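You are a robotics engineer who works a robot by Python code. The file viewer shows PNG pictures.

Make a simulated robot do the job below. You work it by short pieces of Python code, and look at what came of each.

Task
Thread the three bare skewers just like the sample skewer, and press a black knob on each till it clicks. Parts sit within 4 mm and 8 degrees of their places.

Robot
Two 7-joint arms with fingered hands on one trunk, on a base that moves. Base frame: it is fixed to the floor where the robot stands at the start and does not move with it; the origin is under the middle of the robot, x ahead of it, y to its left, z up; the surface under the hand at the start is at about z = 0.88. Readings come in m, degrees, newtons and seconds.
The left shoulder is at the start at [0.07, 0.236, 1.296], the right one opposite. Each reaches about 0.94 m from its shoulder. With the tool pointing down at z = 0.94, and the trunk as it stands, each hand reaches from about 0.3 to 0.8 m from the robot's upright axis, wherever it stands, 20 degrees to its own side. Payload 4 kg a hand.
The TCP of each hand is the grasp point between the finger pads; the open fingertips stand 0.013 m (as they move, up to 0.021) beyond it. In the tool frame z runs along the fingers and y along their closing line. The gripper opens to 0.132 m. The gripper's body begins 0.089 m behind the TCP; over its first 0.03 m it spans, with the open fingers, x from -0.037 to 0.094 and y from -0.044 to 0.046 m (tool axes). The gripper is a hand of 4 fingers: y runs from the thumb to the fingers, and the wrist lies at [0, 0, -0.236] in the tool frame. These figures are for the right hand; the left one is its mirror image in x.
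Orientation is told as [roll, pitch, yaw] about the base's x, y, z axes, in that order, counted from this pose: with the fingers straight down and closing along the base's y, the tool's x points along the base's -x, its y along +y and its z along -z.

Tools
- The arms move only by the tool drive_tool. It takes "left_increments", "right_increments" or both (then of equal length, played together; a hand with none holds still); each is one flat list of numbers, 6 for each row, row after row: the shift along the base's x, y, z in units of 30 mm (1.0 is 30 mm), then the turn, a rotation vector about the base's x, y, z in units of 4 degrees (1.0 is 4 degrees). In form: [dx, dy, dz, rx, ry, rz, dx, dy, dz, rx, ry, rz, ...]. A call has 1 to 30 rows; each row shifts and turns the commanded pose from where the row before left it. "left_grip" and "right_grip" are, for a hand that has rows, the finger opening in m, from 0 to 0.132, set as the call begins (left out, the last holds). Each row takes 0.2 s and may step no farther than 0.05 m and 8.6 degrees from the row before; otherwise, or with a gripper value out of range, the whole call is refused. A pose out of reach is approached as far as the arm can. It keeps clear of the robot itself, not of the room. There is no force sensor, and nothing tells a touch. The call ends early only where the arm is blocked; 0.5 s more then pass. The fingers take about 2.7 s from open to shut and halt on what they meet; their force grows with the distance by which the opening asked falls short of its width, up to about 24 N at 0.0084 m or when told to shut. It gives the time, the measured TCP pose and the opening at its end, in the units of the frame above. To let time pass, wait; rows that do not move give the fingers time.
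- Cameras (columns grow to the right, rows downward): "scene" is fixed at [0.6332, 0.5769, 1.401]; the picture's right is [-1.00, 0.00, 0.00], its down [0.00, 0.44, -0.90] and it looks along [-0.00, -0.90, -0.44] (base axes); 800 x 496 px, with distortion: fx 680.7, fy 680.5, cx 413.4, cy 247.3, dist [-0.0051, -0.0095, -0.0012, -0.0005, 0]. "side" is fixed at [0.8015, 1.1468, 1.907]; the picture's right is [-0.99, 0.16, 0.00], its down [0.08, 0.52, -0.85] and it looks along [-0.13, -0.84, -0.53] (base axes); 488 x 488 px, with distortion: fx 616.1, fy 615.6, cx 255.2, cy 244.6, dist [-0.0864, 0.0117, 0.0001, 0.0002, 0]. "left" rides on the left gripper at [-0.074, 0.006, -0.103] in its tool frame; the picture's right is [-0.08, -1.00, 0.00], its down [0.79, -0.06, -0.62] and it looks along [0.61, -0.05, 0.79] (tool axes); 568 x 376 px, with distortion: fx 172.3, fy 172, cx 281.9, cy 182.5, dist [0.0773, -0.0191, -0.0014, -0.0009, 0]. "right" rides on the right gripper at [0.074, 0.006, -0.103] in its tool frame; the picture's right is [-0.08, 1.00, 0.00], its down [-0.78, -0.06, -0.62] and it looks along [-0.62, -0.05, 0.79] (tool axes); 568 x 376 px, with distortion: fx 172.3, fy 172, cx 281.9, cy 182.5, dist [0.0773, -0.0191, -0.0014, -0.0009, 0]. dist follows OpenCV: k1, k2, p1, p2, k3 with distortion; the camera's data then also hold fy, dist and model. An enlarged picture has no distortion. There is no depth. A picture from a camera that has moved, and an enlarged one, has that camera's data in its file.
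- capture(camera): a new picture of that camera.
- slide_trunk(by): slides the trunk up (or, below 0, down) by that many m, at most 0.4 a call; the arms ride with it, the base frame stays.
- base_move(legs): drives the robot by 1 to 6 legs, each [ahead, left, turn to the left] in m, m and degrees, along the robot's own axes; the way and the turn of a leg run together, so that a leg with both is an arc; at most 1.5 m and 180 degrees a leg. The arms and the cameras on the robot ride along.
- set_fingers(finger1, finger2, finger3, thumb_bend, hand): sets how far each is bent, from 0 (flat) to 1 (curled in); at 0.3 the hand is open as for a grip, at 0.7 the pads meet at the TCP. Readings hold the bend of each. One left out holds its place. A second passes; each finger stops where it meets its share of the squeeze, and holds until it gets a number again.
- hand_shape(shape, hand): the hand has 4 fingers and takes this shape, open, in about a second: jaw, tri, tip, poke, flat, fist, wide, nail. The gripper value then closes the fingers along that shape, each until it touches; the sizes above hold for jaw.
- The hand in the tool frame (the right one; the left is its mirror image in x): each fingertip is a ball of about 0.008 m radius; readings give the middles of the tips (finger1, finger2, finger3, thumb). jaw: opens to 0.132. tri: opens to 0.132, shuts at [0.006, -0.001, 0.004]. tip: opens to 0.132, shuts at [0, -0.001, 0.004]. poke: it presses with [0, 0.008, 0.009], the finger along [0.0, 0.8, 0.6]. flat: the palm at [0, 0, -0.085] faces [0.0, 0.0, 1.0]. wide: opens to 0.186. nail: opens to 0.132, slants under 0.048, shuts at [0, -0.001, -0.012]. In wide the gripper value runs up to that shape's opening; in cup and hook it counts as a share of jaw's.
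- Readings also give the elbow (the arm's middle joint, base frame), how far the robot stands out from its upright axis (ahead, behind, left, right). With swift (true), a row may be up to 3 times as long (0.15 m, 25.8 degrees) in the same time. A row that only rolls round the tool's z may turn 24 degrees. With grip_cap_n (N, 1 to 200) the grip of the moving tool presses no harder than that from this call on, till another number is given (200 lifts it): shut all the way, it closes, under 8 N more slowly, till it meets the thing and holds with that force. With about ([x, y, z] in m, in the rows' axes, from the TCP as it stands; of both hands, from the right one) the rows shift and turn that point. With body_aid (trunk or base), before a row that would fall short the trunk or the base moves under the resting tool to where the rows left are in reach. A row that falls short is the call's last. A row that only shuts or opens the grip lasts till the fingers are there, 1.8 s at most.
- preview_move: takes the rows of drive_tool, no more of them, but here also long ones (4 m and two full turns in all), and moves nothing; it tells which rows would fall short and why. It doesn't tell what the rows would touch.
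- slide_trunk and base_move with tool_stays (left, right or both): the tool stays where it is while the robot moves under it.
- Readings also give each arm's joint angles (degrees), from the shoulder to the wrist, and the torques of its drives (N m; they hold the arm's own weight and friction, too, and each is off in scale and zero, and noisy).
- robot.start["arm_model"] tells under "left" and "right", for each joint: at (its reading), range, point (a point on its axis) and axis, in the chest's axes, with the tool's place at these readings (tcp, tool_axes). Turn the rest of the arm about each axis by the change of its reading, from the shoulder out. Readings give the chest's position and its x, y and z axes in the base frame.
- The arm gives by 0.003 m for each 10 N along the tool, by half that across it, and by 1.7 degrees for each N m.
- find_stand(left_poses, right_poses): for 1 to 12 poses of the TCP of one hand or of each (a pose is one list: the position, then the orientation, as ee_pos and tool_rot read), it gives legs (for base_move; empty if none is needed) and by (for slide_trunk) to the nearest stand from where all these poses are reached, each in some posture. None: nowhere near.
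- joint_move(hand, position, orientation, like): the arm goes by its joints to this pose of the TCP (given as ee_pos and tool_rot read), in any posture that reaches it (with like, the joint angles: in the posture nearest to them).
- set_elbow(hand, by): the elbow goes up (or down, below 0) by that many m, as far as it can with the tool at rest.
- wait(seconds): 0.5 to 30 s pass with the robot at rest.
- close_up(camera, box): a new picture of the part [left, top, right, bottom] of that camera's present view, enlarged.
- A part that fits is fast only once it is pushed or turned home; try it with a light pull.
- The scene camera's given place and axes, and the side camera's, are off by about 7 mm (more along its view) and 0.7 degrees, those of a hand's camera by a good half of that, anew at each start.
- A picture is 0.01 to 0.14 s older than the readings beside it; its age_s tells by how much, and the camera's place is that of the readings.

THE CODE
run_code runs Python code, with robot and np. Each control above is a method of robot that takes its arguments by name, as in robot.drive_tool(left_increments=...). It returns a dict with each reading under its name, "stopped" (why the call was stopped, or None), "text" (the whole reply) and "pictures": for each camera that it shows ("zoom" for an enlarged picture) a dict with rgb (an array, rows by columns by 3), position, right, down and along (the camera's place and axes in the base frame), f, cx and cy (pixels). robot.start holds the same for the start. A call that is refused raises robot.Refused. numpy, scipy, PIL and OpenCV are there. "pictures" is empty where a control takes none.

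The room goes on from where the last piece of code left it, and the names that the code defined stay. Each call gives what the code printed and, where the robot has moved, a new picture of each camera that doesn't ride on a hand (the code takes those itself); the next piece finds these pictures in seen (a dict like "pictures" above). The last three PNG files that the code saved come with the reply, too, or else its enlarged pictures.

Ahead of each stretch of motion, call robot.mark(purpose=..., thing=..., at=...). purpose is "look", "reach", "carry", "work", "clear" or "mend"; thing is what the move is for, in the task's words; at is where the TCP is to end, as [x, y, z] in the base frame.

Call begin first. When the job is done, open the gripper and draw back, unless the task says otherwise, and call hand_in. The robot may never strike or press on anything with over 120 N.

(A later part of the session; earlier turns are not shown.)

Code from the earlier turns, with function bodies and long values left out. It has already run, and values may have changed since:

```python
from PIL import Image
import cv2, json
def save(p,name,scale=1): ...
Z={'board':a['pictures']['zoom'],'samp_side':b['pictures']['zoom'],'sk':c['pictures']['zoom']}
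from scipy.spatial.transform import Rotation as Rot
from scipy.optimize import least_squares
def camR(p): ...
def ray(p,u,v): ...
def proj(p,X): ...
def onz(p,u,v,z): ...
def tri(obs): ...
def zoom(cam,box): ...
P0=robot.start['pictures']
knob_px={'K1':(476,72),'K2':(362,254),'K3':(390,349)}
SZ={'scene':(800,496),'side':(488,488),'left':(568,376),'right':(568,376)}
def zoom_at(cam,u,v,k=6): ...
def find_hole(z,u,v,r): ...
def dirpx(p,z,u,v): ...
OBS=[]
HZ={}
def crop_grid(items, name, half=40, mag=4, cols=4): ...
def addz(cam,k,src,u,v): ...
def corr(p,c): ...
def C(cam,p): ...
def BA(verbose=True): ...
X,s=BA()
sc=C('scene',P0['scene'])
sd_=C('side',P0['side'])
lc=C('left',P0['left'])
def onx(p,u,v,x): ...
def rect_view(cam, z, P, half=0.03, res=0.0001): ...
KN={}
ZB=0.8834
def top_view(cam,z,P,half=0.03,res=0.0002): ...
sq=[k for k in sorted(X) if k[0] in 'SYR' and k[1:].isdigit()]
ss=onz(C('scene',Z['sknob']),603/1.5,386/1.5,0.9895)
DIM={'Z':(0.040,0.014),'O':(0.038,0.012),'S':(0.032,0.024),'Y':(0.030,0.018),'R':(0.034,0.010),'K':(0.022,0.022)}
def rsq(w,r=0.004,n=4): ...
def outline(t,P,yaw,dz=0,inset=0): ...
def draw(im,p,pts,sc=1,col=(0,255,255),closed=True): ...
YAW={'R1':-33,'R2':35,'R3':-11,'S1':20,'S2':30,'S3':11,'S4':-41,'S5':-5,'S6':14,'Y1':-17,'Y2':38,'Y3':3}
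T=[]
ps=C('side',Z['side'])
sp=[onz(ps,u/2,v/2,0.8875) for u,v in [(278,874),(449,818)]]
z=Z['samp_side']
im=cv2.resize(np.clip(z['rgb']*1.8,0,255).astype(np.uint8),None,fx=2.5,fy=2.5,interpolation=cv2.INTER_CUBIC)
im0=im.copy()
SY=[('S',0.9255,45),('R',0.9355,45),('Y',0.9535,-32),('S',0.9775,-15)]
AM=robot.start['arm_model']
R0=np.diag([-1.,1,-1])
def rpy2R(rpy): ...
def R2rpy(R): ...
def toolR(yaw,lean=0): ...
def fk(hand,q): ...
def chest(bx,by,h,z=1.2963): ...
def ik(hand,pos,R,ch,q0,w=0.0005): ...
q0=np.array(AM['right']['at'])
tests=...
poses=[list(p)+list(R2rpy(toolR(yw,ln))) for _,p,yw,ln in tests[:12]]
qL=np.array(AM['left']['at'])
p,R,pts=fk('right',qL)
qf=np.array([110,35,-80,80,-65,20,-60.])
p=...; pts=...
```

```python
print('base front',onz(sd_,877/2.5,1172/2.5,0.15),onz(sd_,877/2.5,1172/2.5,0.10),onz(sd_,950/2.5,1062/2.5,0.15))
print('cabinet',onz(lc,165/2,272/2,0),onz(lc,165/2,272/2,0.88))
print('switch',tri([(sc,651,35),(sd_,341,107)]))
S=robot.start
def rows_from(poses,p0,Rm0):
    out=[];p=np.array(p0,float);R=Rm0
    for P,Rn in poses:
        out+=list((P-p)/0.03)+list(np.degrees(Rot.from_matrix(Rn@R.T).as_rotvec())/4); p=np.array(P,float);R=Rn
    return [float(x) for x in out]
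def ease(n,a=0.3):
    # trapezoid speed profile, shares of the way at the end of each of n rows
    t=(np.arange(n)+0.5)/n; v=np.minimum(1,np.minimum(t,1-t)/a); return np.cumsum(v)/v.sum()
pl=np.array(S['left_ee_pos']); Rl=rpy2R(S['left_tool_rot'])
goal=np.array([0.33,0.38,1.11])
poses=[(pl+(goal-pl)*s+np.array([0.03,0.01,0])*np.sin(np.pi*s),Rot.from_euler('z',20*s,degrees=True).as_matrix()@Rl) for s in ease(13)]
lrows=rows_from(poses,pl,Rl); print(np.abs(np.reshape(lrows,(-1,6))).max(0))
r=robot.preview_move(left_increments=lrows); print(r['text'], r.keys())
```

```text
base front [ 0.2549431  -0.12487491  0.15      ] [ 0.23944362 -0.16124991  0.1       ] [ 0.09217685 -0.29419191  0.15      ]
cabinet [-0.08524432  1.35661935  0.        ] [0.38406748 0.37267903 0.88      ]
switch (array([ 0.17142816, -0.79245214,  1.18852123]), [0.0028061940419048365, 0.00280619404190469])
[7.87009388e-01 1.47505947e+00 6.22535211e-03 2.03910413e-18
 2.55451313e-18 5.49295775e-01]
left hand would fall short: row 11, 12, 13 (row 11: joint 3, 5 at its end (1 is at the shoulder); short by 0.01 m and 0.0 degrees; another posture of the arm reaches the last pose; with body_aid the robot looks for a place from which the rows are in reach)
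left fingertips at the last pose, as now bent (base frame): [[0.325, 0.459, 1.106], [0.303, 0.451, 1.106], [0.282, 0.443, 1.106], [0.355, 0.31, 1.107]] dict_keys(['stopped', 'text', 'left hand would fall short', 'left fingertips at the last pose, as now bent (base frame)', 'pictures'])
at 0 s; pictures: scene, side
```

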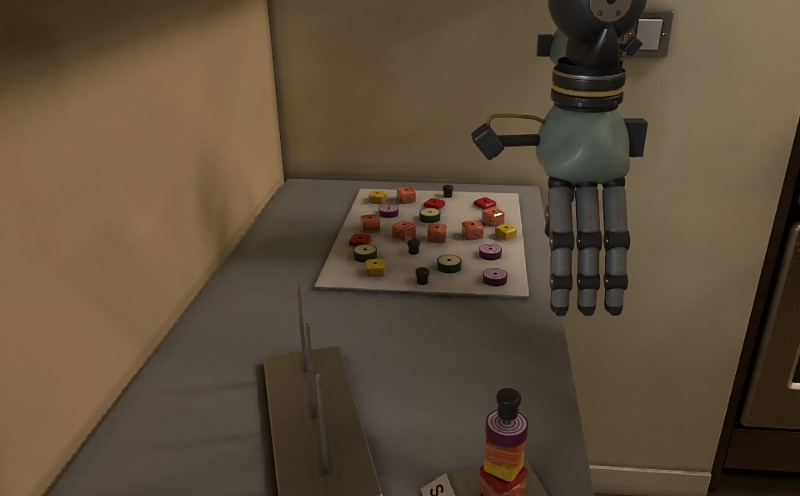

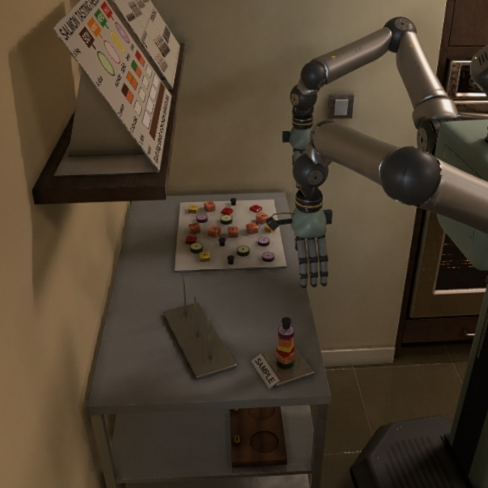

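```python
goal=np.array([0.37,0.31,1.08])
poses=[(pl+(goal-pl)*[s,s,s**3],Rot.from_euler('z',20*s,degrees=True).as_matrix()@Rl) for s in ease(11)]
lrows=rows_from(poses,pl,Rl); print(np.abs(np.reshape(lrows,(-1,6))).max(0))
r=robot.preview_move(left_increments=lrows); print(r['text'])
LOG=[]
def log(r,show=True):
    global S
    S=r; LOG.append({k:v for k,v in r.items() if k!='pictures'})
    if show: print('t',r['time'],'stopped',r['stopped'],'pos',r['right_ee_pos'],'rot',r['right_tool_rot'],'w',r['right_grip_width'],'q',r['right_joint angles'],'elbow',r['right_elbow'],'tips',r['right_fingertips'])
    return r
if 'row' not in str(r['left hand would fall short']):
    robot.mark(purpose='reach',thing='first zucchini slice (shape the pinch)',at=[float(x) for x in S['right_ee_pos']])
    log(robot.hand_shape(shape='tip',hand='right'))
    robot.mark(purpose='clear',thing='left hand out of the way of the skewers',at=[float(x) for x in goal])
    r=log(robot.drive_tool(left_increments=lrows,right_increments=[0.]*len(lrows),right_grip=0.052)); print(r['text'])
```

```text
[4.96941176e-01 1.34976471e+00 2.11457258e-01 1.84299768e-18
 3.19380517e-18 6.47058824e-01]
every row is in reach
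left fingertips at the last pose, as now bent (base frame): [[0.365, 0.389, 1.076], [0.343, 0.381, 1.076], [0.322, 0.373, 1.076], [0.395, 0.24, 1.077]]
Traceback (most recent call last):
  File "code15", line 12, in <module>
    if 'row' not in str(r['left hand would fall short']):
                        ~^^^^^^^^^^^^^^^^^^^^^^^^^^^^^^
KeyError: 'left hand would fall short'
at 0 s; pictures: scene, side
```

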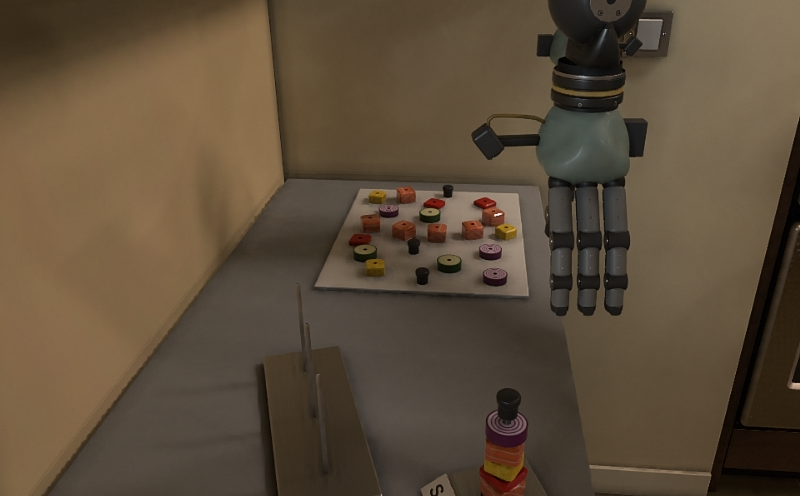

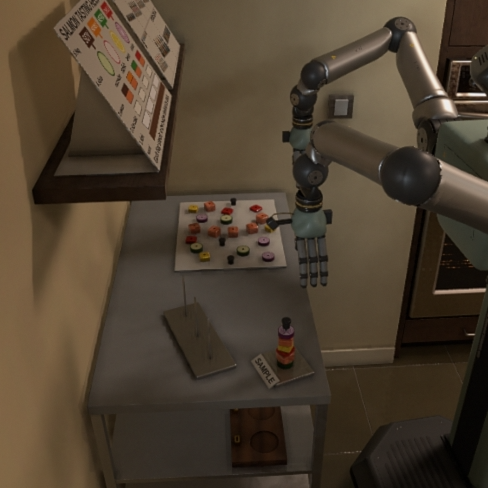

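```python
robot.mark(purpose='reach',thing='first zucchini slice (shape the pinch)',at=[float(x) for x in S['right_ee_pos']])
log(robot.hand_shape(shape='tip',hand='right'))
robot.mark(purpose='clear',thing='left hand out of the way of the skewers',at=[float(x) for x in goal])
r=log(robot.drive_tool(left_increments=lrows,right_increments=[0.]*len(lrows),right_grip=0.052)); print(r['text'])
print(r['pictures'].keys())
rp=robot.capture(camera='right')['pictures']['right']; save(rp,'right.png',2); print(rp['position'])
z=zoom('scene',[470,90,680,230]); save(z,'t.png',1.5)
z=zoom('side',[270,110,350,215]); save(z,'t2.png',1.5)
```

```text
t 0.9 stopped None pos [0.3871, -0.4828, 1.1059] rot [0.1, 0.1, 0.0] w 0.1318 q [-0.5, 125.8, -5.3, 118.0, -66.6, 28.5, 32.5] elbow [0.1007, -0.5177, 1.4957] tips [[0.0235, 0.0988, -0.0091], [-0.0002, 0.0745, 0.0045], [-0.0229, 0.0997, -0.0088], [-0.0001, -0.0766, 0.0045]]
t 4.3 stopped None pos [0.384, -0.4803, 1.107] rot [0.1, 0.1, 0.0] w 0.052 q [-0.1, 125.9, -5.5, 118.1, -66.7, 28.7, 32.4] elbow [0.1015, -0.5165, 1.4938] tips [[0.0226, 0.1028, -0.0132], [0.0002, 0.0335, 0.0054], [-0.0235, 0.1028, -0.013], [0.0004, -0.037, 0.0033]]
time: 4.3
left_ee_pos: [0.3691, 0.3125, 1.0806]
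left_tool_rot: [-0.2, 0.0, 20.1]
left_grip_width: 0.132
left_shape: jaw
left_bend: [0.3, 0.3, 0.3, 0.3]
left_fingertips: [[-0.0232, 0.0744, 0.0056], [0.0006, 0.0746, 0.0051], [0.0236, 0.0733, 0.0045], [-0.0005, -0.0758, 0.0043]]
left_joint angles: [143.5, 64.0, -130.7, 136.9, -80.7, 20.8, -93.3]
left_joint torques: [12.55, -8.38, 5.46, -2.51, 0.09, -0.08, -0.25]
left_elbow: [0.1885, 0.5374, 1.4228]
right_ee_pos: [0.384, -0.4803, 1.107]
right_tool_rot: [0.1, 0.1, 0.0]
right_grip_width: 0.052
right_shape: tip
right_bend: [0.01, 0.55, 0.01, 0.54]
right_fingertips: [[0.0226, 0.1028, -0.0132], [0.0002, 0.0335, 0.0054], [-0.0235, 0.1028, -0.013], [0.0004, -0.037, 0.0033]]
right_joint angles: [-0.1, 125.9, -5.5, 118.1, -66.7, 28.7, 32.4]
right_joint torques: [8.62, 17.57, 3.66, -5.93, 0.01, 0.32, -0.16]
right_elbow: [0.1015, -0.5165, 1.4938]
left joints allow a turn about the tool's z of: [80.0, -260.0]
right joints allow a turn about the tool's z of: [140.0, -210.0]
trunk travel left (down, up): [-0.775, 0.165]
robot x, y, heading: [0.0028, -0.002, -0.1]
stands out: [0.465, 0.288, 0.613, 0.601]
chest position: [0.0028, 0.0002, 1.2941]
chest axes: [[1.0, 0.0, -0.002], [0.0, 1.0, 0.0003], [0.002, -0.0003, 1.0]]
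dict_keys([])
[ 0.3116 -0.4746  1.2115]
at 4 s; pictures: scene, side, right.png, t.png, t2.png
```

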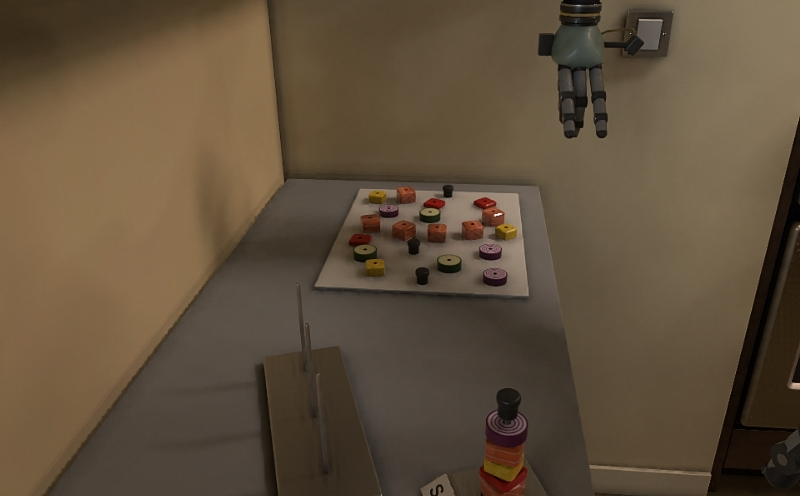

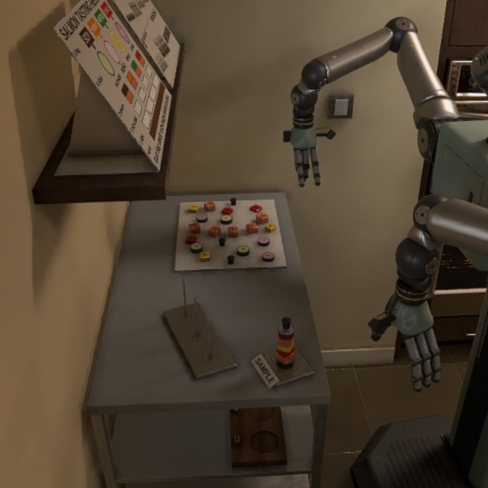

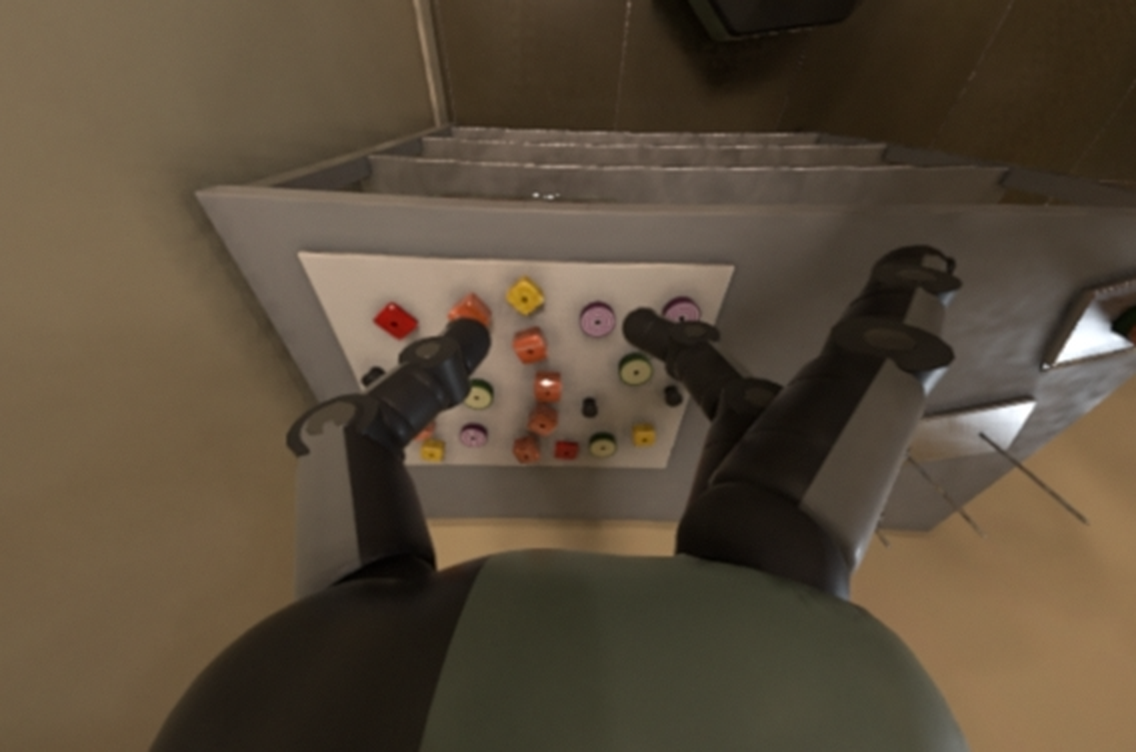

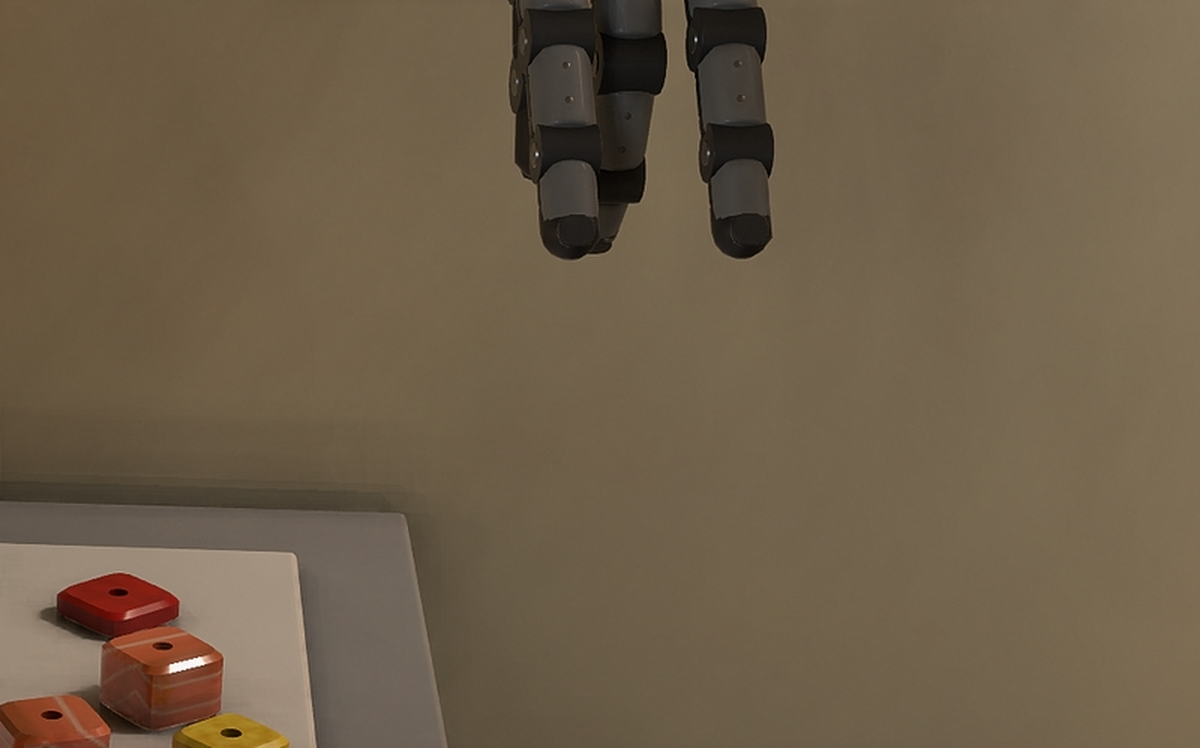

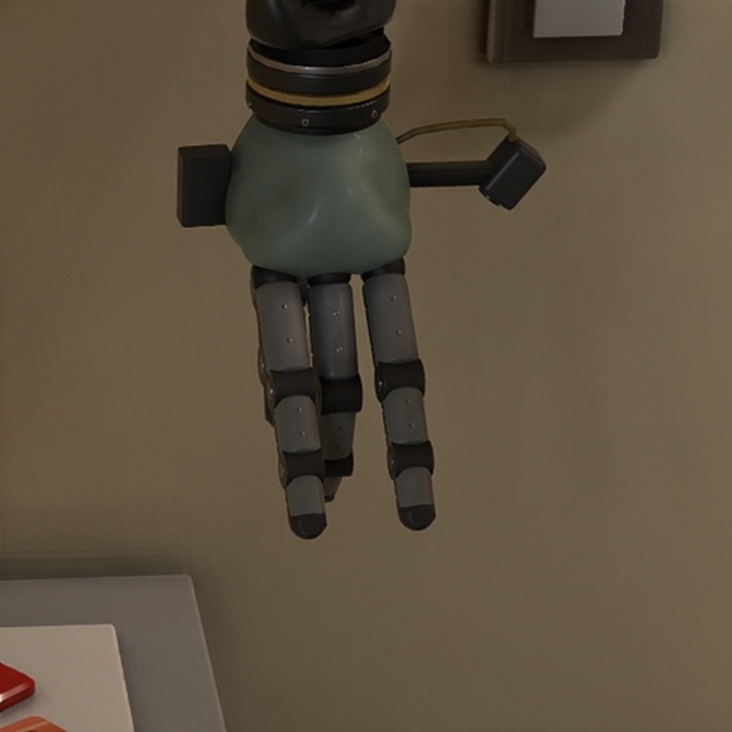

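```python
def pose(S=None):
    S=S or globals()['S']; return np.array(S['right_ee_pos']),rpy2R(S['right_tool_rot'])
# camera in the tool frame (nominal)
p0,Rm=pose(robot.start)
Rct=camR(P0['right'])@Rm; print(Rct.round(4), Rm.T@(P0['right']['position']-p0))
p1,Rm1=pose(); print((camR(rp)@Rm1).round(4), Rm1.T@(rp['position']-p1))
TC=np.array([0.074,0.006,-0.103])
def in_tool(z):
    q=dict(z); q['position']=TC; q['right'],q['down'],q['along']=Rct; return C('right',q)
pt=in_tool(rp)
for nme,u,v,x in [('thumb PIP',345,420,0.011),('thumb DIP',426,352,0.010),('f2 DIP',695,333,0.009),('f2 PIP',760,397,0.01),('f1 PIP',890,340,0.033),('f1 DIP',917,275,0.032),('thumb tip',467,340,0),('f2 tip',643,327,0)]:
    print(nme,onx(pt,u/2,v/2,x).round(4))
z=zoom('right',[170,110,400,262]); im=cv2.resize(np.clip(z['rgb']*1.5,0,255).astype(np.uint8),None,fx=2,fy=2,interpolation=cv2.INTER_CUBIC); pz=in_tool(z)
def ball(im,p,c,r,sc,col=(0,255,255)):
    d=c-p['position']; d/=np.linalg.norm(d); e1=np.cross(d,[0,1,0.1]); e1/=np.linalg.norm(e1); e2=np.cross(d,e1); t=np.linspace(0,2*np.pi,40)[:,None]
    draw(im,p,c+r*(np.cos(t)*e1+np.sin(t)*e2),sc,col)
ball(im,pz,np.array([0,0.034,0.005]),0.008,2); ball(im,pz,np.array([0,-0.036,0.004]),0.0095,2)
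Image.fromarray(im).save('t.png')
```

```text
[[-0.0789  0.9969  0.0011]
 [-0.7835 -0.0612 -0.6183]
 [-0.6163 -0.0497  0.7859]] [ 0.07428175  0.00708163 -0.10405831]
[[-0.0788  0.9969  0.0014]
 [-0.7851 -0.0612 -0.6164]
 [-0.6143 -0.0496  0.7874]] [ 0.07258228  0.00588216 -0.10436337]
thumb PIP [ 0.011  -0.0572 -0.0415]
thumb DIP [ 0.01   -0.0462 -0.0104]
f2 DIP [ 0.009   0.0448 -0.0077]
f2 PIP [ 0.01    0.0514 -0.0402]
f1 PIP [ 0.033   0.0642 -0.0498]
f1 DIP [ 0.032   0.0882 -0.0233]
thumb tip [ 0.     -0.0396  0.011 ]
f2 tip [0.     0.0317 0.0123]
at 4 s; pictures: t.png
```

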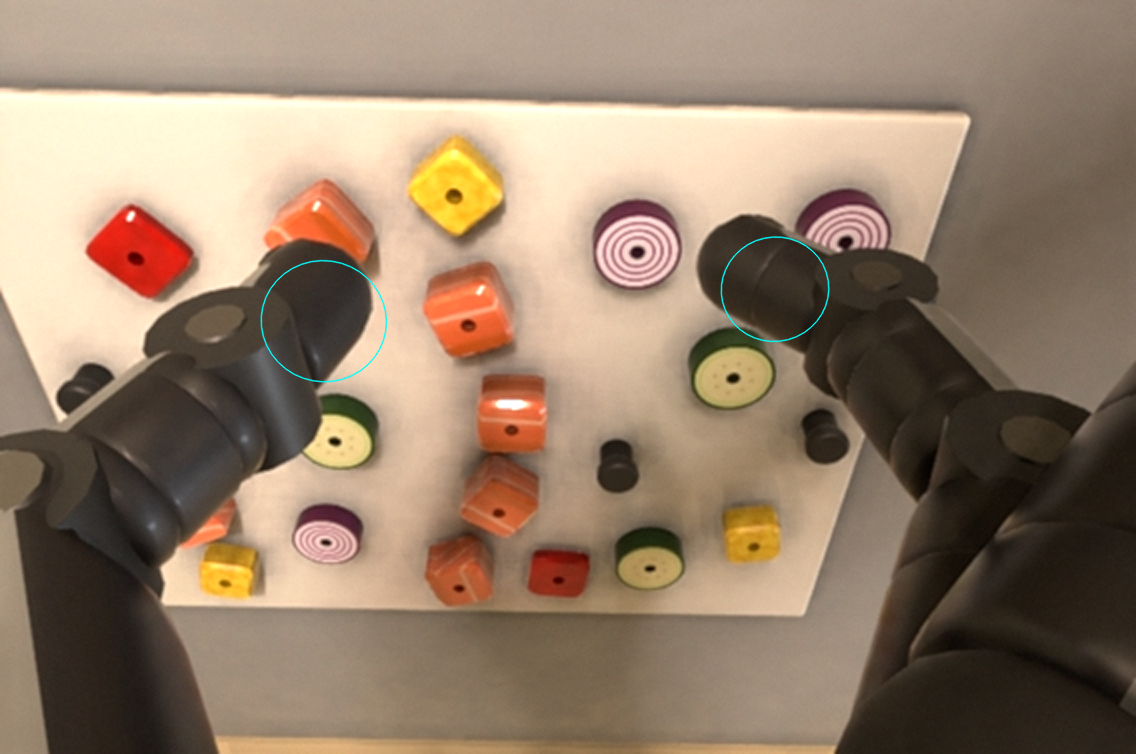

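```python
def grab_holes(cam,names,pic=None,Xs=None,show=None,rad=0.0035):
    Xs=Xs or X
    pic=pic or robot.capture(camera=cam)['pictures'][cam]
    out=[];T=[]
    for k in names:
        pc=C(cam,pic); 
        if (Xs[k]-pc['position'])@pc['along']<0.03: continue
        u,v=proj(pc,Xs[k])[0]; W,H=SZ[cam]
        if not(8<u<W-8 and 8<v<H-8): continue
        z=zoom_at(cam,u,v); pz=C(cam,z); uu,vv=proj(pz,Xs[k])[0]
        t=np.linspace(0,2*np.pi,24); e=proj(pz,Xs[k]+rad*np.c_[np.cos(t),np.sin(t),0*t]); ew,eh=np.ptp(e,axis=0)
        if not(20<uu<z['rgb'].shape[1]-20 and 20<vv<z['rgb'].shape[0]-20): continue
        h=find_hole(z,uu,vv,max(ew,eh)/2)
        ok=h is not None and abs(h[2]-ew)<0.15*ew+1.5 and abs(h[3]-eh)<0.15*eh+1.5
        if ok: out.append((cam,k,z,h[0],h[1]))
        if show and h is not None:
            n=int(max(ew,eh)*3); c=cv2.resize(cv2.getRectSubPix(z['rgb'],(n,n),(h[0],h[1])),(150,150),interpolation=cv2.INTER_CUBIC)
            cv2.drawMarker(c,(75,75),(0,255,255),cv2.MARKER_CROSS,8,1); cv2.putText(c,k+(' ok' if ok else ' NO'),(2,14),0,0.5,(255,255,255)); T.append(c)
    if show and T:
        while len(T)%8: T.append(np.zeros_like(T[0]))
        Image.fromarray(np.vstack([np.hstack(T[i:i+8]) for i in range(0,len(T),8)])).save(show)
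    return out
PIECES=[k for k in X if k[1:].isdigit()]
def pnp(obs,Xs=None):
    Xs=Xs or X
    def f(c): return np.concatenate([proj(corr(C(cam,z),c),Xs[k])[0]-[u,v] for cam,k,z,u,v in obs])
    s=least_squares(f,np.zeros(6),x_scale=1e-3,loss='soft_l1',f_scale=0.5)
    p=C(obs[0][0],obs[0][2]); q=corr(p,s.x)
    return (q['position']-p['position'])*1000,np.degrees(Rot.from_matrix(camR(q).T@camR(p)).as_rotvec()),np.sqrt(np.mean(s.fun**2))
o2=grab_holes('right',PIECES,show='t.png'); print(len(o2),pnp(o2))
print([robot.capture(camera='right')['pictures']['right']['position'] for i in range(3)])
print(robot.capture(camera='right')['text'])
for L in [robot.start]+LOG:
    p,R,_=fk('right',L['right_joint angles']); ca=np.array(L['chest axes']).T
    print(L['chest position'],(ca@p+L['chest position']).round(4),L['right_ee_pos'])
```

```text
16 (array([-0.82475074, -0.28346707,  0.38577589]), array([ 0.07678996, -0.13364324,  0.04571893]), np.float64(3.0027168227805587))
[array([ 0.3116, -0.4746,  1.2115]), array([ 0.3116, -0.4746,  1.2115]), array([ 0.3116, -0.4746,  1.2115])]
taken
[0.0039, -0.0017, 1.2963] [ 0.3835 -0.4801  1.1095] [0.3869, -0.4827, 1.106]
[0.0039, -0.0017, 1.2963] [ 0.3836 -0.4799  1.1092] [0.3871, -0.4828, 1.1059]
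[0.0028, 0.0002, 1.2941] [ 0.3817 -0.4784  1.1094] [0.384, -0.4803, 1.107]
at 4 s; pictures: t.png
```

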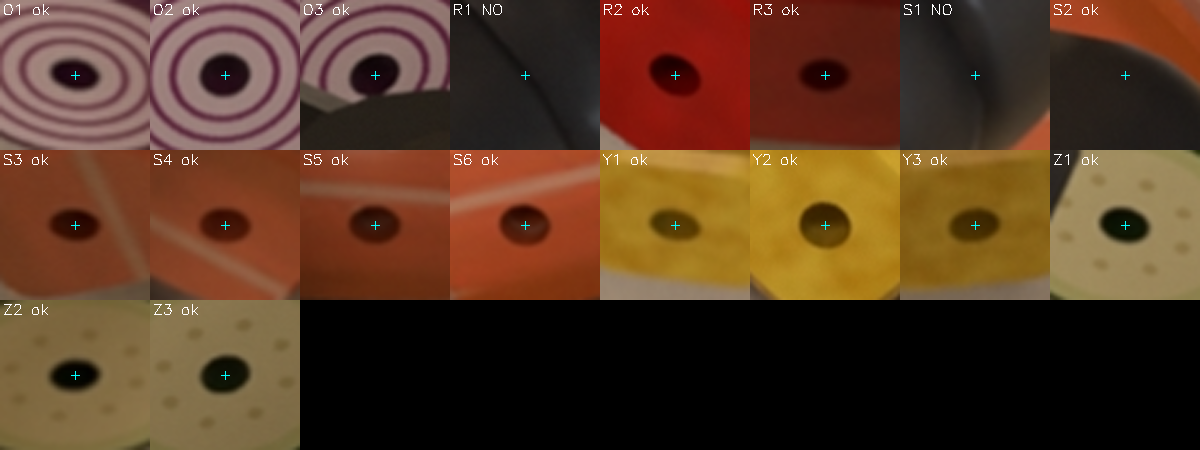

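```python
for k in KN: X[k]=onz(C('scene',Z['board']),*knob_px[k],ZB+0.022)
for k,(u,v) in {'K2':(733,499),'K3':(937,470)}.items(): print(k,X[k].round(4),onz(C('right',Z['rboard']),u/2,v/2,ZB+0.021).round(4))
def hand_spheres(w):
    ch=[[((0,w/2+.008,.005),.008),((0,w/2+.020,-.013),.011),((0,.028+w/2,-.044),.012),((0,.033,-.09),.012)],
        [((0,-w/2-.010,.004),.0095),((0,-w/2-.020,-.015),.012),((0,-.03-w/2,-.046),.013),((0,-.033,-.09),.013)]]
    for x in(-.023,.023): ch.append([((x,.103,-.013),.0085),((x,.090,-.028),.011),((x,.066,-.054),.012),((x,.033,-.09),.012)])
    out=[]
    for c in ch:
        for (a,ra),(b,rb) in zip(c[:-1],c[1:]):
            for t in np.linspace(0,1,5): out.append(np.r_[np.array(a)*(1-t)+np.array(b)*t,ra*(1-t)+rb*t])
    out+=[[.08,.006,-.112,.022],[.055,.006,-.118,.012],[-.046,0,-.12,.018]]
    for x in (-.017,0,.017):
        for y in (-.025,0,.025): out.append([x,y,-.107,.021])
    return np.array(out,float)
def sdf_piece(pts,t,top,yaw,h=None):
    w,hh=DIM[t]; h=h or hh
    d=pts-top; c,s_=np.cos(np.radians(yaw)),np.sin(np.radians(yaw))
    if t in 'SYR':
        q=np.abs(np.c_[d[:,0]*c+d[:,1]*s_,-d[:,0]*s_+d[:,1]*c])-(w/2-0.003)
        dxy=np.linalg.norm(np.maximum(q,0),axis=1)+np.minimum(q.max(1),0)-0.003
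    else: dxy=np.hypot(d[:,0],d[:,1])-w/2
    dz=d[:,2]
    return np.hypot(np.maximum(dxy,0),np.maximum(dz,0))+np.minimum(np.maximum(dxy,dz),0)
GH={'Z':0.0105,'O':0.0100,'R':0.0095,'Y':0.012,'S':0.015,'K':0.0165}   # height of the tips' middles over the board
PIN=np.array([0,-0.0005,0.0045])
def clearance(k,yaw,lean,left,extra=0.010):
    t=k[0]; R=toolR(yaw,lean); c=np.r_[X[k][:2],ZB+GH[t]]; tcp=c-R@PIN
    hs=hand_spheres(DIM[t][0]+extra); pts=hs[:,:3]@R.T+tcp
    best=(1,None)
    for j in left:
        if j==k: continue
        d=(sdf_piece(pts,j[0],X[j],YAW.get(j,0))-hs[:,3]).min()
        if d<best[0]: best=(d,j)
    wall=(pts[:,1]-hs[:,3]+0.80+(pts[:,0]-0.36)*0.1).min()
    if wall<best[0]: best=(wall,'wall')
    return best
ALL=sorted(PIECES+list(KN))
def table(k,left,leans=(0,12,26)):
    yaws=range(-60,91,10) if k[0] in 'ZOK' else [YAW[k]+d for d in(-90,0,90) if -75<=YAW[k]+d<=100]
    for ln in leans: print(k,'lean',ln,' '.join('%d:%.0f'%(y,1000*clearance(k,y,ln,left)[0]) for y in yaws))
for k in ALL:
    if k[0]=='Z': table(k,ALL)
left=[k for k in ALL if k[0]!='Z']
for k in left:
    if k[0] in 'SRY': table(k,left)
```

```text
K2 [ 0.6314 -0.4629  0.9054] [ 0.6277 -0.4661  0.9044]
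K3 [ 0.6188 -0.3605  0.9054] [ 0.6148 -0.3632  0.9044]
Z1 lean 0 -60:-4 -50:-4 -40:-4 -30:-4 -20:-4 -10:-4 0:-4 10:-4 20:-4 30:-4 40:-4 50:-4 60:-4 70:-5 80:2 90:-5
Z1 lean 12 -60:-2 -50:-9 -40:-10 -30:-1 -20:-6 -10:-9 0:-7 10:0 20:-9 30:-10 40:-8 50:-0 60:-9 70:-10 80:2 90:-0
Z1 lean 26 -60:-9 -50:-12 -40:-9 -30:-1 -20:-11 -10:-12 0:-5 10:-2 20:-13 30:-16 40:-6 50:1 60:-11 70:-9 80:4 90:4
Z2 lean 0 -60:22 -50:19 -40:13 -30:7 -20:1 -10:-5 0:-8 10:-8 20:-5 30:-3 40:0 50:5 60:6 70:13 80:6 90:5
Z2 lean 12 -60:19 -50:19 -40:13 -30:7 -20:1 -10:-5 0:-8 10:-8 20:-5 30:-3 40:1 50:6 60:10 70:7 80:2 90:4
Z2 lean 26 -60:15 -50:18 -40:13 -30:7 -20:1 -10:-4 0:-8 10:-8 20:-6 30:-3 40:-0 50:4 60:8 70:-0 80:-3 90:3
Z3 lean 0 -60:2 -50:2 -40:1 -30:3 -20:9 -10:16 0:23 10:28 20:21 30:13 40:9 50:8 60:10 70:8 80:10 90:16
Z3 lean 12 -60:4 -50:1 -40:1 -30:5 -20:11 -10:19 0:26 10:27 20:17 30:9 40:4 50:5 60:12 70:12 80:15 90:11
Z3 lean 26 -60:1 -50:-1 -40:2 -30:7 -20:15 -10:22 0:28 10:18 20:9 30:3 40:-1 50:1 60:10 70:11 80:12 90:5
R1 lean 0 -33:-4 57:-8
R1 lean 12 -33:-3 57:-6
R1 lean 26 -33:-3 57:-3
R2 lean 0 -55:15 35:5
R2 lean 12 -55:20 35:10
R2 lean 26 -55:18 35:16
R3 lean 0 -11:-11 79:-4
R3 lean 12 -11:-10 79:1
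R3 lean 26 -11:-9 79:-5
S1 lean 0 -70:2 20:16
S1 lean 12 -70:3 20:14
S1 lean 26 -70:4 20:12
S2 lean 0 -60:7 30:1
S2 lean 12 -60:6 30:2
S2 lean 26 -60:1 30:3
S3 lean 0 11:5
S3 lean 12 11:6
S3 lean 26 11:6
S4 lean 0 -41:21 49:2
S4 lean 12 -41:18 49:0
S4 lean 26 -41:14 49:-2
S5 lean 0 -5:19 85:-3
S5 lean 12 -5:22 85:-5
S5 lean 26 -5:25 85:-7
S6 lean 0 14:15
S6 lean 12 14:12
S6 lean 26 14:8
Y1 lean 0 -17:7 73:-3
Y1 lean 12 -17:4 73:-5
Y1 lean 26 -17:3 73:-7
Y2 lean 0 -52:8 38:-1
Y2 lean 12 -52:9 38:-3
Y2 lean 26 -52:3 38:-5
Y3 lean 0 3:47 93:13
Y3 lean 12 3:44 93:18
Y3 lean 26 3:32 93:16
at 4 s; pictures: none, as the robot has not moved
```

```python
import itertools, functools
SEQ='ZSRYSOK'; ZS=0.8875; ZT=1.0115
BOT=dict(zip(range(7),ZS+np.array([0,.014,.038,.048,.066,.090,.112])))
def place_clear(sk,layer,yaw,lean,done,extra=0.010):
    t=SEQ[layer]; R=toolR(yaw,lean); best=(1,None)
    hs=hand_spheres(DIM[t][0]+extra)
    for zb in np.linspace(BOT[layer],ZT+0.01,12):
        pts=hs[:,:3]@R.T+np.r_[X[sk][:2],zb+GH[t]]-R@PIN
        for j in 'ABC':
            r=0.022 if j in done else 0.0025; top=ZT+0.01 if j in done else ZT
            dxy=np.hypot(*(pts[:,:2]-X[j][:2]).T)-r; dz=pts[:,2]-top
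            d=(np.hypot(np.maximum(dxy,0),np.maximum(dz,0))+np.minimum(np.maximum(dxy,dz),0)-hs[:,3]).min()
            if d<best[0]: best=(d,j)
    return best
for layer,yaws in [(0,(33,45,55)),(1,(33,38,45)),(2,(43,)),(3,(58,-32)),(4,(73,-17)),(5,(45,55))]:
    for yw in yaws: print(SEQ[layer],yw,[(ln,'%.0f%s'%(1000*c[0],c[1])) for ln in (0,12,18,26) for c in [place_clear('B',layer,yw,ln,'A')]])
@functools.lru_cache(None)
def pair(k,yaw,lean):
    return {j:clearance(k,yaw,lean,[j])[0] for j in ALL if j!=k}
def best_grasp(k,left,leans):
    yaws=range(-50,86,5) if k[0] in 'ZOK' else [YAW[k]+d for d in(-90,0,90) if -62<=YAW[k]+d<=86]
    b=[]
    for y in yaws:
        for ln in leans:
            pr=pair(k,y,ln); c=min([pr[j] for j in left if j!=k]+[0.05])
            b.append((min(c,0.014)-abs(y-20)*2e-5,c,y,ln))
    return max(b)
LEANS=[(26,),(26,),(15,),(15,),(15,),(15,),(10,)]
beam=[(1,0,[],tuple(ALL))]
for i in range(21):
    nb={}
    for mn,sm,seq,left in beam:
        for k in left:
            if k[0]!=SEQ[i%7]: continue
            g=best_grasp(k,left,LEANS[i%7]); l2=tuple(j for j in left if j!=k)
            e=(min(mn,g[1]),sm+g[0],seq+[(k,g[2],g[3],round(g[1]*1000))],l2)
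            if l2 not in nb or e[:2]>nb[l2][:2]: nb[l2]=e
    beam=sorted(nb.values(),key=lambda e:(round(e[0],3),e[1]),reverse=True)[:300]
print(beam[0][:3])
```

```text
Z 33 [(0, '-23B'), (12, '-17B'), (18, '-5B'), (26, '-3A')]
Z 45 [(0, '-23B'), (12, '-17B'), (18, '-5B'), (26, '-2A')]
Z 55 [(0, '-23B'), (12, '-17B'), (18, '-5B'), (26, '2A')]
S 33 [(0, '-8C'), (12, '-3B'), (18, '2B'), (26, '1A')]
S 38 [(0, '-5B'), (12, '-3B'), (18, '2B'), (26, '0A')]
S 45 [(0, '-5B'), (12, '-3B'), (18, '2B'), (26, '1A')]
R 43 [(0, '6C'), (12, '8A'), (18, '4A'), (26, '0A')]
Y 58 [(0, '18B'), (12, '18B'), (18, '12A'), (26, '4A')]
Y -32 [(0, '18B'), (12, '15C'), (18, '9C'), (26, '1C')]
S 73 [(0, '18B'), (12, '19B'), (18, '19B'), (26, '14A')]
S -17 [(0, '10C'), (12, '1C'), (18, '-4C'), (26, '-8C')]
O 45 [(0, '14C'), (12, '12A'), (18, '9A'), (26, '4A')]
O 55 [(0, '22B'), (12, '19A'), (18, '15A'), (26, '8A')]
(np.float64(0.010921493996291262), np.float64(0.2781176091265251), [('Z2', -45, 26, 16), ('S4', -41, 26, 14), ('R2', 35, 15, 11), ('Y3', 3, 15, 41), ('S6', 14, 15, 11), ('O2', 25, 15, 16), ('K2', 50, 10, 16), ('Z3', 10, 26, 18), ('S5', -5, 26, 28), ('R3', 79, 15, 37), ('Y2', -52, 15, 31), ('S2', 30, 15, 50), ('O3', 20, 15, 50), ('K1', 20, 10, 18), ('Z1', 45, 26, 16), ('S3', 11, 26, 20), ('R1', -33, 15, 24), ('Y1', -17, 15, 16), ('S1', 20, 15, 30), ('O1', 20, 15, 50), ('K3', 20, 10, 50)])
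at 4 s; pictures: none, as the robot has not moved
```

```python
def place_clear(sk,layer,yaw,lean,cnt,extra=0.010,gh=None):
    t=SEQ[layer]; R=toolR(yaw,lean); res={}
    hs=hand_spheres(DIM[t][0]+extra)
    for zb in np.linspace(BOT[layer],ZT+0.01,14):
        pts=hs[:,:3]@R.T+np.r_[X[sk][:2],zb+(gh or GH[t])]-R@PIN
        for j in 'ABC':
            cyl=[(0.0025,ZT)]
            if j!=sk and cnt[j]>0: cyl.append((0.022,BOT[min(cnt[j],6)] if cnt[j]<6 else 0.9895))
            if j!=sk and cnt[j]==7: cyl.append((0.011,ZT+0.01))
            for r,top in cyl:
                dxy=np.hypot(*(pts[:,:2]-X[j][:2]).T)-r; dz=pts[:,2]-top
                d=(np.hypot(np.maximum(dxy,0),np.maximum(dz,0))+np.minimum(np.maximum(dxy,dz),0)-hs[:,3]).min()
                res[j]=min(res.get(j,1),d)
    return {j:round(1000*d) for j,d in res.items()}
for layer,yaws,cnt in [(0,(40,45,55),dict(A=2,C=0)),(1,(33,38,45),dict(A=2,C=1)),(2,(43,),dict(A=3,C=2)),(3,(58,),dict(A=4,C=3)),(4,(73,),dict(A=5,C=4)),(5,(55,),dict(A=6,C=5)),(6,(55,),dict(A=7,C=6))]:
    for yw in yaws: print(SEQ[layer],yw,[(ln,place_clear('B',layer,yw,ln,cnt)) for ln in (0,12,26,30)])
def search(order,leans):
    beam=[(1,0,[],tuple(ALL))]
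    for i,t in enumerate(order):
        nb={}
        for mn,sm,seq,left in beam:
            for k in left:
                if k[0]!=t: continue
                g=best_grasp(k,left,(leans[i],)); l2=tuple(j for j in left if j!=k)
                e=(min(mn,g[1]),sm+g[0],seq+[(k,g[2],g[3],round(g[1]*1000))],l2)
                if l2 not in nb or e[:2]>nb[l2][:2]: nb[l2]=e
        beam=sorted(nb.values(),key=lambda e:(round(e[0],3),e[1]),reverse=True)[:300]
    return beam[0][:3]
for o in ['ZSZSZS'+'RRRYYYSSSOOOKKK','ZZSSZS'+'RRRYYYSSSOOOKKK','ZSZSZS'+'RYSO'*3+'KKK']:
    print(o,search(o,[26]*6+[12]*15))
```

```text
Z 40 [(0, {'A': 17, 'B': -23, 'C': 2}), (12, {'A': 12, 'B': -17, 'C': 11}), (26, {'A': 5, 'B': 3, 'C': 20}), (30, {'A': 3, 'B': 8, 'C': 23})]
Z 45 [(0, {'A': 20, 'B': -23, 'C': 9}), (12, {'A': 14, 'B': -17, 'C': 18}), (26, {'A': 6, 'B': 3, 'C': 28}), (30, {'A': 4, 'B': 8, 'C': 31})]
Z 55 [(0, {'A': 28, 'B': -23, 'C': 21}), (12, {'A': 21, 'B': -17, 'C': 33}), (26, {'A': 11, 'B': 3, 'C': 43}), (30, {'A': 9, 'B': 8, 'C': 46})]
S 33 [(0, {'A': 21, 'B': -5, 'C': -8}), (12, {'A': 19, 'B': -3, 'C': 0}), (26, {'A': 16, 'B': 13, 'C': 9}), (30, {'A': 15, 'B': 19, 'C': 12})]
S 38 [(0, {'A': 23, 'B': -5, 'C': -1}), (12, {'A': 21, 'B': -3, 'C': 8}), (26, {'A': 17, 'B': 13, 'C': 17}), (30, {'A': 16, 'B': 19, 'C': 20})]
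S 45 [(0, {'A': 27, 'B': -5, 'C': 9}), (12, {'A': 24, 'B': -3, 'C': 18}), (26, {'A': 19, 'B': 13, 'C': 28}), (30, {'A': 17, 'B': 19, 'C': 31})]
R 43 [(0, {'A': 28, 'B': 14, 'C': 6}), (12, {'A': 26, 'B': 15, 'C': 15}), (26, {'A': 20, 'B': 20, 'C': 25}), (30, {'A': 18, 'B': 20, 'C': 27})]
Y 58 [(0, {'A': 36, 'B': 18, 'C': 25}), (12, {'A': 32, 'B': 18, 'C': 37}), (26, {'A': 24, 'B': 18, 'C': 43}), (30, {'A': 20, 'B': 18, 'C': 43})]
S 73 [(0, {'A': 44, 'B': 18, 'C': 45}), (12, {'A': 40, 'B': 19, 'C': 51}), (26, {'A': 33, 'B': 19, 'C': 51}), (30, {'A': 29, 'B': 19, 'C': 51})]
O 55 [(0, {'A': 34, 'B': 22, 'C': 28}), (12, {'A': 30, 'B': 22, 'C': 36}), (26, {'A': 25, 'B': 22, 'C': 40}), (30, {'A': 24, 'B': 22, 'C': 40})]
K 55 [(0, {'A': 46, 'B': 14, 'C': 42}), (12, {'A': 42, 'B': 14, 'C': 48}), (26, {'A': 36, 'B': 14, 'C': 49}), (30, {'A': 34, 'B': 14, 'C': 49})]
ZSZSZSRRRYYYSSSOOOKKK (np.float64(0.002471307269519255), np.float64(0.2506451262307684), [('Z3', 10, 26, 18), ('S3', 11, 26, 6), ('Z2', -45, 26, 16), ('S2', 30, 26, 3), ('Z1', 75, 26, 13), ('S1', 20, 26, 12), ('R3', -11, 12, 2), ('R2', 35, 12, 27), ('R1', 57, 12, 40), ('Y3', 3, 12, 44), ('Y2', 38, 12, 18), ('Y1', -17, 12, 17), ('S5', -5, 12, 22), ('S4', 49, 12, 23), ('S6', 14, 12, 12), ('O1', 20, 12, 50), ('O3', 20, 12, 21), ('O2', 20, 12, 50), ('K1', 20, 12, 42), ('K3', 20, 12, 46), ('K2', 20, 12, 50)])
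ZZSSZSRRRYYYSSSOOOKKK (np.float64(0.002471307269519255), np.float64(0.2506451262307684), [('Z3', 10, 26, 18), ('Z2', -45, 26, 16), ('S3', 11, 26, 6), ('S2', 30, 26, 3), ('Z1', 75, 26, 13), ('S1', 20, 26, 12), ('R3', -11, 12, 2), ('R2', 35, 12, 27), ('R1', 57, 12, 40), ('Y3', 3, 12, 44), ('Y2', 38, 12, 18), ('Y1', -17, 12, 17), ('S5', -5, 12, 22), ('S4', 49, 12, 23), ('S6', 14, 12, 12), ('O1', 20, 12, 50), ('O3', 20, 12, 21), ('O2', 20, 12, 50), ('K1', 20, 12, 42), ('K3', 20, 12, 46), ('K2', 20, 12, 50)])
ZSZSZSRYSORYSORYSOKKK (np.float64(0.006022175725941856), np.float64(0.2711827546641327), [('Z3', 10, 26, 18), ('S6', 14, 26, 8), ('Z2', -45, 26, 16), ('S5', -5, 26, 25), ('Z1', 40, 26, 14), ('S3', 11, 26, 6), ('R2', -55, 12, 20), ('Y3', 3, 12, 44), ('S1', 20, 12, 14), ('O2', 25, 12, 15), ('R3', -11, 12, 34), ('Y2', -52, 12, 31), ('S2', 30, 12, 50), ('O3', 20, 12, 50), ('R1', 57, 12, 43), ('Y1', -17, 12, 17), ('S4', 49, 12, 25), ('O1', 20, 12, 50), ('K1', 20, 12, 42), ('K3', 20, 12, 46), ('K2', 20, 12, 50)])
at 4 s; pictures: none, as the robot has not moved
```

```python
print(search('ZSZSZS'+'RYSOK'*3,[28,26]*3+[12,12,12,12,8]*3))
plan=search('ZSZSZS'+'RYSO'*3+'KKK',[28,26]*3+[12]*12+[8]*3)[2]; print(plan)
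PY=[52,34,43,58,73,55,55]
T=[(k,np.r_[X[k][:2],0.90],y,l) for k,y,l,_ in plan]
for sk in 'AC':
    for ly,ln in [(0,28),(1,26),(2,12),(4,12),(6,8)]:
        T.append((sk+str(ly)+'hi',np.r_[X[sk][:2],1.05],PY[ly],ln))
    T.append((sk+'lo',np.r_[X[sk][:2],0.90],PY[0],28)); T.append((sk+'mid',np.r_[X[sk][:2],0.94],PY[2],12))
for b in [(0.075,-0.09,5,1.2963),(0.07,-0.10,12,1.2963),(0.07,-0.13,15,1.2963),(0.065,-0.12,20,1.2963),(0.07,-0.10,12,1.35)]:
    Q=[];E=[];El=[]
    for nme,p,yw,ln in T:
        q,e,pts=ik('right',p,toolR(yw,ln),chest(*b),np.array([95,45,-100,80,-60,10,0.])); Q.append(q);E.append(e);El.append(pts[3])
    Q=np.array(Q);El=np.array(El)
    print(b,'fails',[(t[0],round(e,2)) for t,e in zip(T,E) if e>0.01]); print('   min',Q.min(0).round(0),'max',Q.max(0).round(0),'elbow y min',El[:,1].min().round(3))
    print('   q2>78',[(t[0],int(q[1])) for t,q in zip(T,Q) if q[1]>78],'q4<50',[(t[0],int(q[3])) for t,q in zip(T,Q) if q[3]<50])
```

```text
(np.float64(0.008490968424731873), np.float64(0.27751839011775725), [('Z3', 10, 28, 17), ('S6', 14, 26, 8), ('Z2', -45, 28, 16), ('S5', -5, 26, 25), ('Z1', 40, 28, 13), ('S2', -60, 26, 32), ('R2', 35, 12, 27), ('Y3', 3, 12, 44), ('S1', 20, 12, 14), ('O3', 20, 12, 21), ('K3', 20, 8, 46), ('R1', 57, 12, 43), ('Y2', 38, 12, 46), ('S4', -41, 12, 27), ('O2', 20, 12, 50), ('K2', 20, 8, 50), ('R3', 79, 12, 37), ('Y1', 73, 12, 17), ('S3', 11, 12, 23), ('O1', 20, 12, 50), ('K1', 20, 8, 50)])
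[('Z3', 10, 28, 17), ('S6', 14, 26, 8), ('Z2', -45, 28, 16), ('S5', -5, 26, 25), ('Z1', 40, 28, 13), ('S3', 11, 26, 6), ('R2', -55, 12, 20), ('Y3', 3, 12, 44), ('S1', 20, 12, 14), ('O2', 25, 12, 15), ('R3', -11, 12, 34), ('Y2', -52, 12, 31), ('S2', 30, 12, 50), ('O3', 20, 12, 50), ('R1', 57, 12, 43), ('Y1', -17, 12, 17), ('S4', 49, 12, 25), ('O1', 20, 12, 50), ('K1', 20, 8, 45), ('K3', 20, 8, 46), ('K2', 20, 8, 50)]
(0.075, -0.09, 5, 1.2963) fails []
   min [  82.  -14. -117.   40.  -76.  -31.  -59.] max [105. 101. -95. 130. -42.  32.  92.] elbow y min -0.665
   q2>78 [('Z3', 82), ('S6', 101), ('S5', 87), ('Z1', 89), ('R2', 95), ('O2', 87), ('Y2', 88), ('S2', 99), ('K1', 83)] q4<50 [('Y1', 47), ('C2hi', 48), ('C4hi', 46), ('C6hi', 40), ('Cmid', 46)]
(0.07, -0.1, 12, 1.2963) fails []
   min [  82.   -2. -111.   49.  -78.  -32.  -59.] max [104. 112. -96. 133. -41.  22.  92.] elbow y min -0.663
   q2>78 [('Z3', 92), ('S6', 111), ('S5', 97), ('Z1', 99), ('S3', 84), ('R2', 106), ('S1', 82), ('O2', 97), ('Y2', 99), ('S2', 110), ('O3', 82), ('R1', 88), ('S4', 80), ('O1', 78), ('K1', 94)] q4<50 [('C6hi', 48)]
(0.07, -0.13, 15, 1.2963) fails []
   min [  82.   -2. -112.   46.  -78.  -34.  -55.] max [104. 114. -96. 136. -40.  22.  98.] elbow y min -0.687
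   q2>78 [('Z3', 92), ('S6', 114), ('S5', 99), ('Z1', 104), ('S3', 88), ('R2', 109), ('S1', 89), ('O2', 98), ('Y2', 100), ('S2', 113), ('O3', 81), ('R1', 94), ('Y1', 79), ('S4', 84), ('O1', 84), ('K1', 100), ('K2', 79)] q4<50 [('C6hi', 46)]
(0.065, -0.12, 20, 1.2963) fails []
   min [  81.    9. -113.   57.  -79.  -32.  -57.] max [105. 123. -96. 137. -38.  17.  96.] elbow y min -0.665
   q2>78 [('Z3', 102), ('S6', 122), ('S5', 108), ('Z1', 111), ('S3', 95), ('R2', 117), ('S1', 95), ('O2', 108), ('R3', 78), ('Y2', 109), ('S2', 121), ('O3', 92), ('R1', 101), ('Y1', 86), ('S4', 92), ('O1', 91), ('K1', 106), ('K2', 88)] q4<50 []
(0.07, -0.1, 12, 1.35) fails []
   min [  77.   -1. -120.   49.  -73.  -34.  -56.] max [100. 106. -97. 128. -27.  20.  89.] elbow y min -0.663
   q2>78 [('Z3', 87), ('S6', 105), ('S5', 93), ('Z1', 95), ('S3', 80), ('R2', 102), ('S1', 79), ('O2', 93), ('Y2', 95), ('S2', 105), ('O3', 79), ('R1', 85), ('K1', 90)] q4<50 [('C6hi', 48)]
at 4 s; pictures: none, as the robot has not moved
```

```python
OBS2=[o for o in o2 if o[1] not in('S2','O3')]
VIEWS=[dict(S=robot.start,obs=[o for o in OBS if o[0]=='right']),dict(S=LOG[-1],obs=OBS2)]
robot.mark(purpose='reach',thing='stand from which board and skewers are in reach',at=[0.517,-0.522,1.107])
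r=log(robot.base_move(legs=[[0.06,-0.103,8.0]])); print(r['text'])
rp=robot.capture(camera='right')['pictures']['right']; save(rp,'right.png',2)
o=grab_holes('right',PIECES,show='t.png'); print(len(o),pnp(o))
```

```text
t 6.2 stopped None pos [0.516, -0.5216, 1.1063] rot [0.1, 0.1, 8.1] w 0.052 q [0.0, 125.9, -5.6, 118.1, -66.7, 28.7, 32.3] elbow [0.2388, -0.6001, 1.4989] tips [[0.0226, 0.1028, -0.0132], [0.0002, 0.0335, 0.0054], [-0.0235, 0.1028, -0.013], [0.0004, -0.037, 0.0033]]
time: 6.2
left_ee_pos: [0.3902, 0.261, 1.0801]
left_tool_rot: [0.0, 0.1, 28.1]
left_grip_width: 0.132
left_shape: jaw
left_bend: [0.3, 0.3, 0.3, 0.3]
left_fingertips: [[-0.0232, 0.0744, 0.0056], [0.0006, 0.0746, 0.0051], [0.0236, 0.0733, 0.0045], [-0.0005, -0.0758, 0.0043]]
left_joint angles: [143.5, 64.0, -130.6, 137.0, -80.8, 20.9, -93.2]
left_joint torques: [12.95, -7.47, 5.43, -2.06, -0.07, -0.1, -0.24]
left_elbow: [0.1775, 0.4596, 1.4222]
right_ee_pos: [0.516, -0.5216, 1.1063]
right_tool_rot: [0.1, 0.1, 8.1]
right_grip_width: 0.052
right_shape: tip
right_bend: [0.0, 0.55, 0.0, 0.54]
right_fingertips: [[0.0226, 0.1028, -0.0132], [0.0002, 0.0335, 0.0054], [-0.0235, 0.1028, -0.013], [0.0004, -0.037, 0.0033]]
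right_joint angles: [0.0, 125.9, -5.6, 118.1, -66.7, 28.7, 32.3]
right_joint torques: [9.25, 16.69, 3.53, -5.52, -0.11, 0.24, -0.17]
right_elbow: [0.2388, -0.6001, 1.4989]
trunk travel left (down, up): [-0.774, 0.166]
robot x, y, heading: [0.0675, -0.0992, 8.0]
stands out: [0.465, 0.288, 0.612, 0.601]
chest position: [0.0712, -0.1009, 1.2946]
chest axes: [[0.9902, 0.1398, -0.0026], [-0.1398, 0.9902, 0.0009], [0.0027, -0.0005, 1.0]]
15 (array([ 1.32700705, -0.53517355, -0.75034289]), array([-0.04049975,  0.07130388, -0.0167557 ]), np.float64(0.24651283586803396))
at 6 s; pictures: scene, side, right.png, t.png
```

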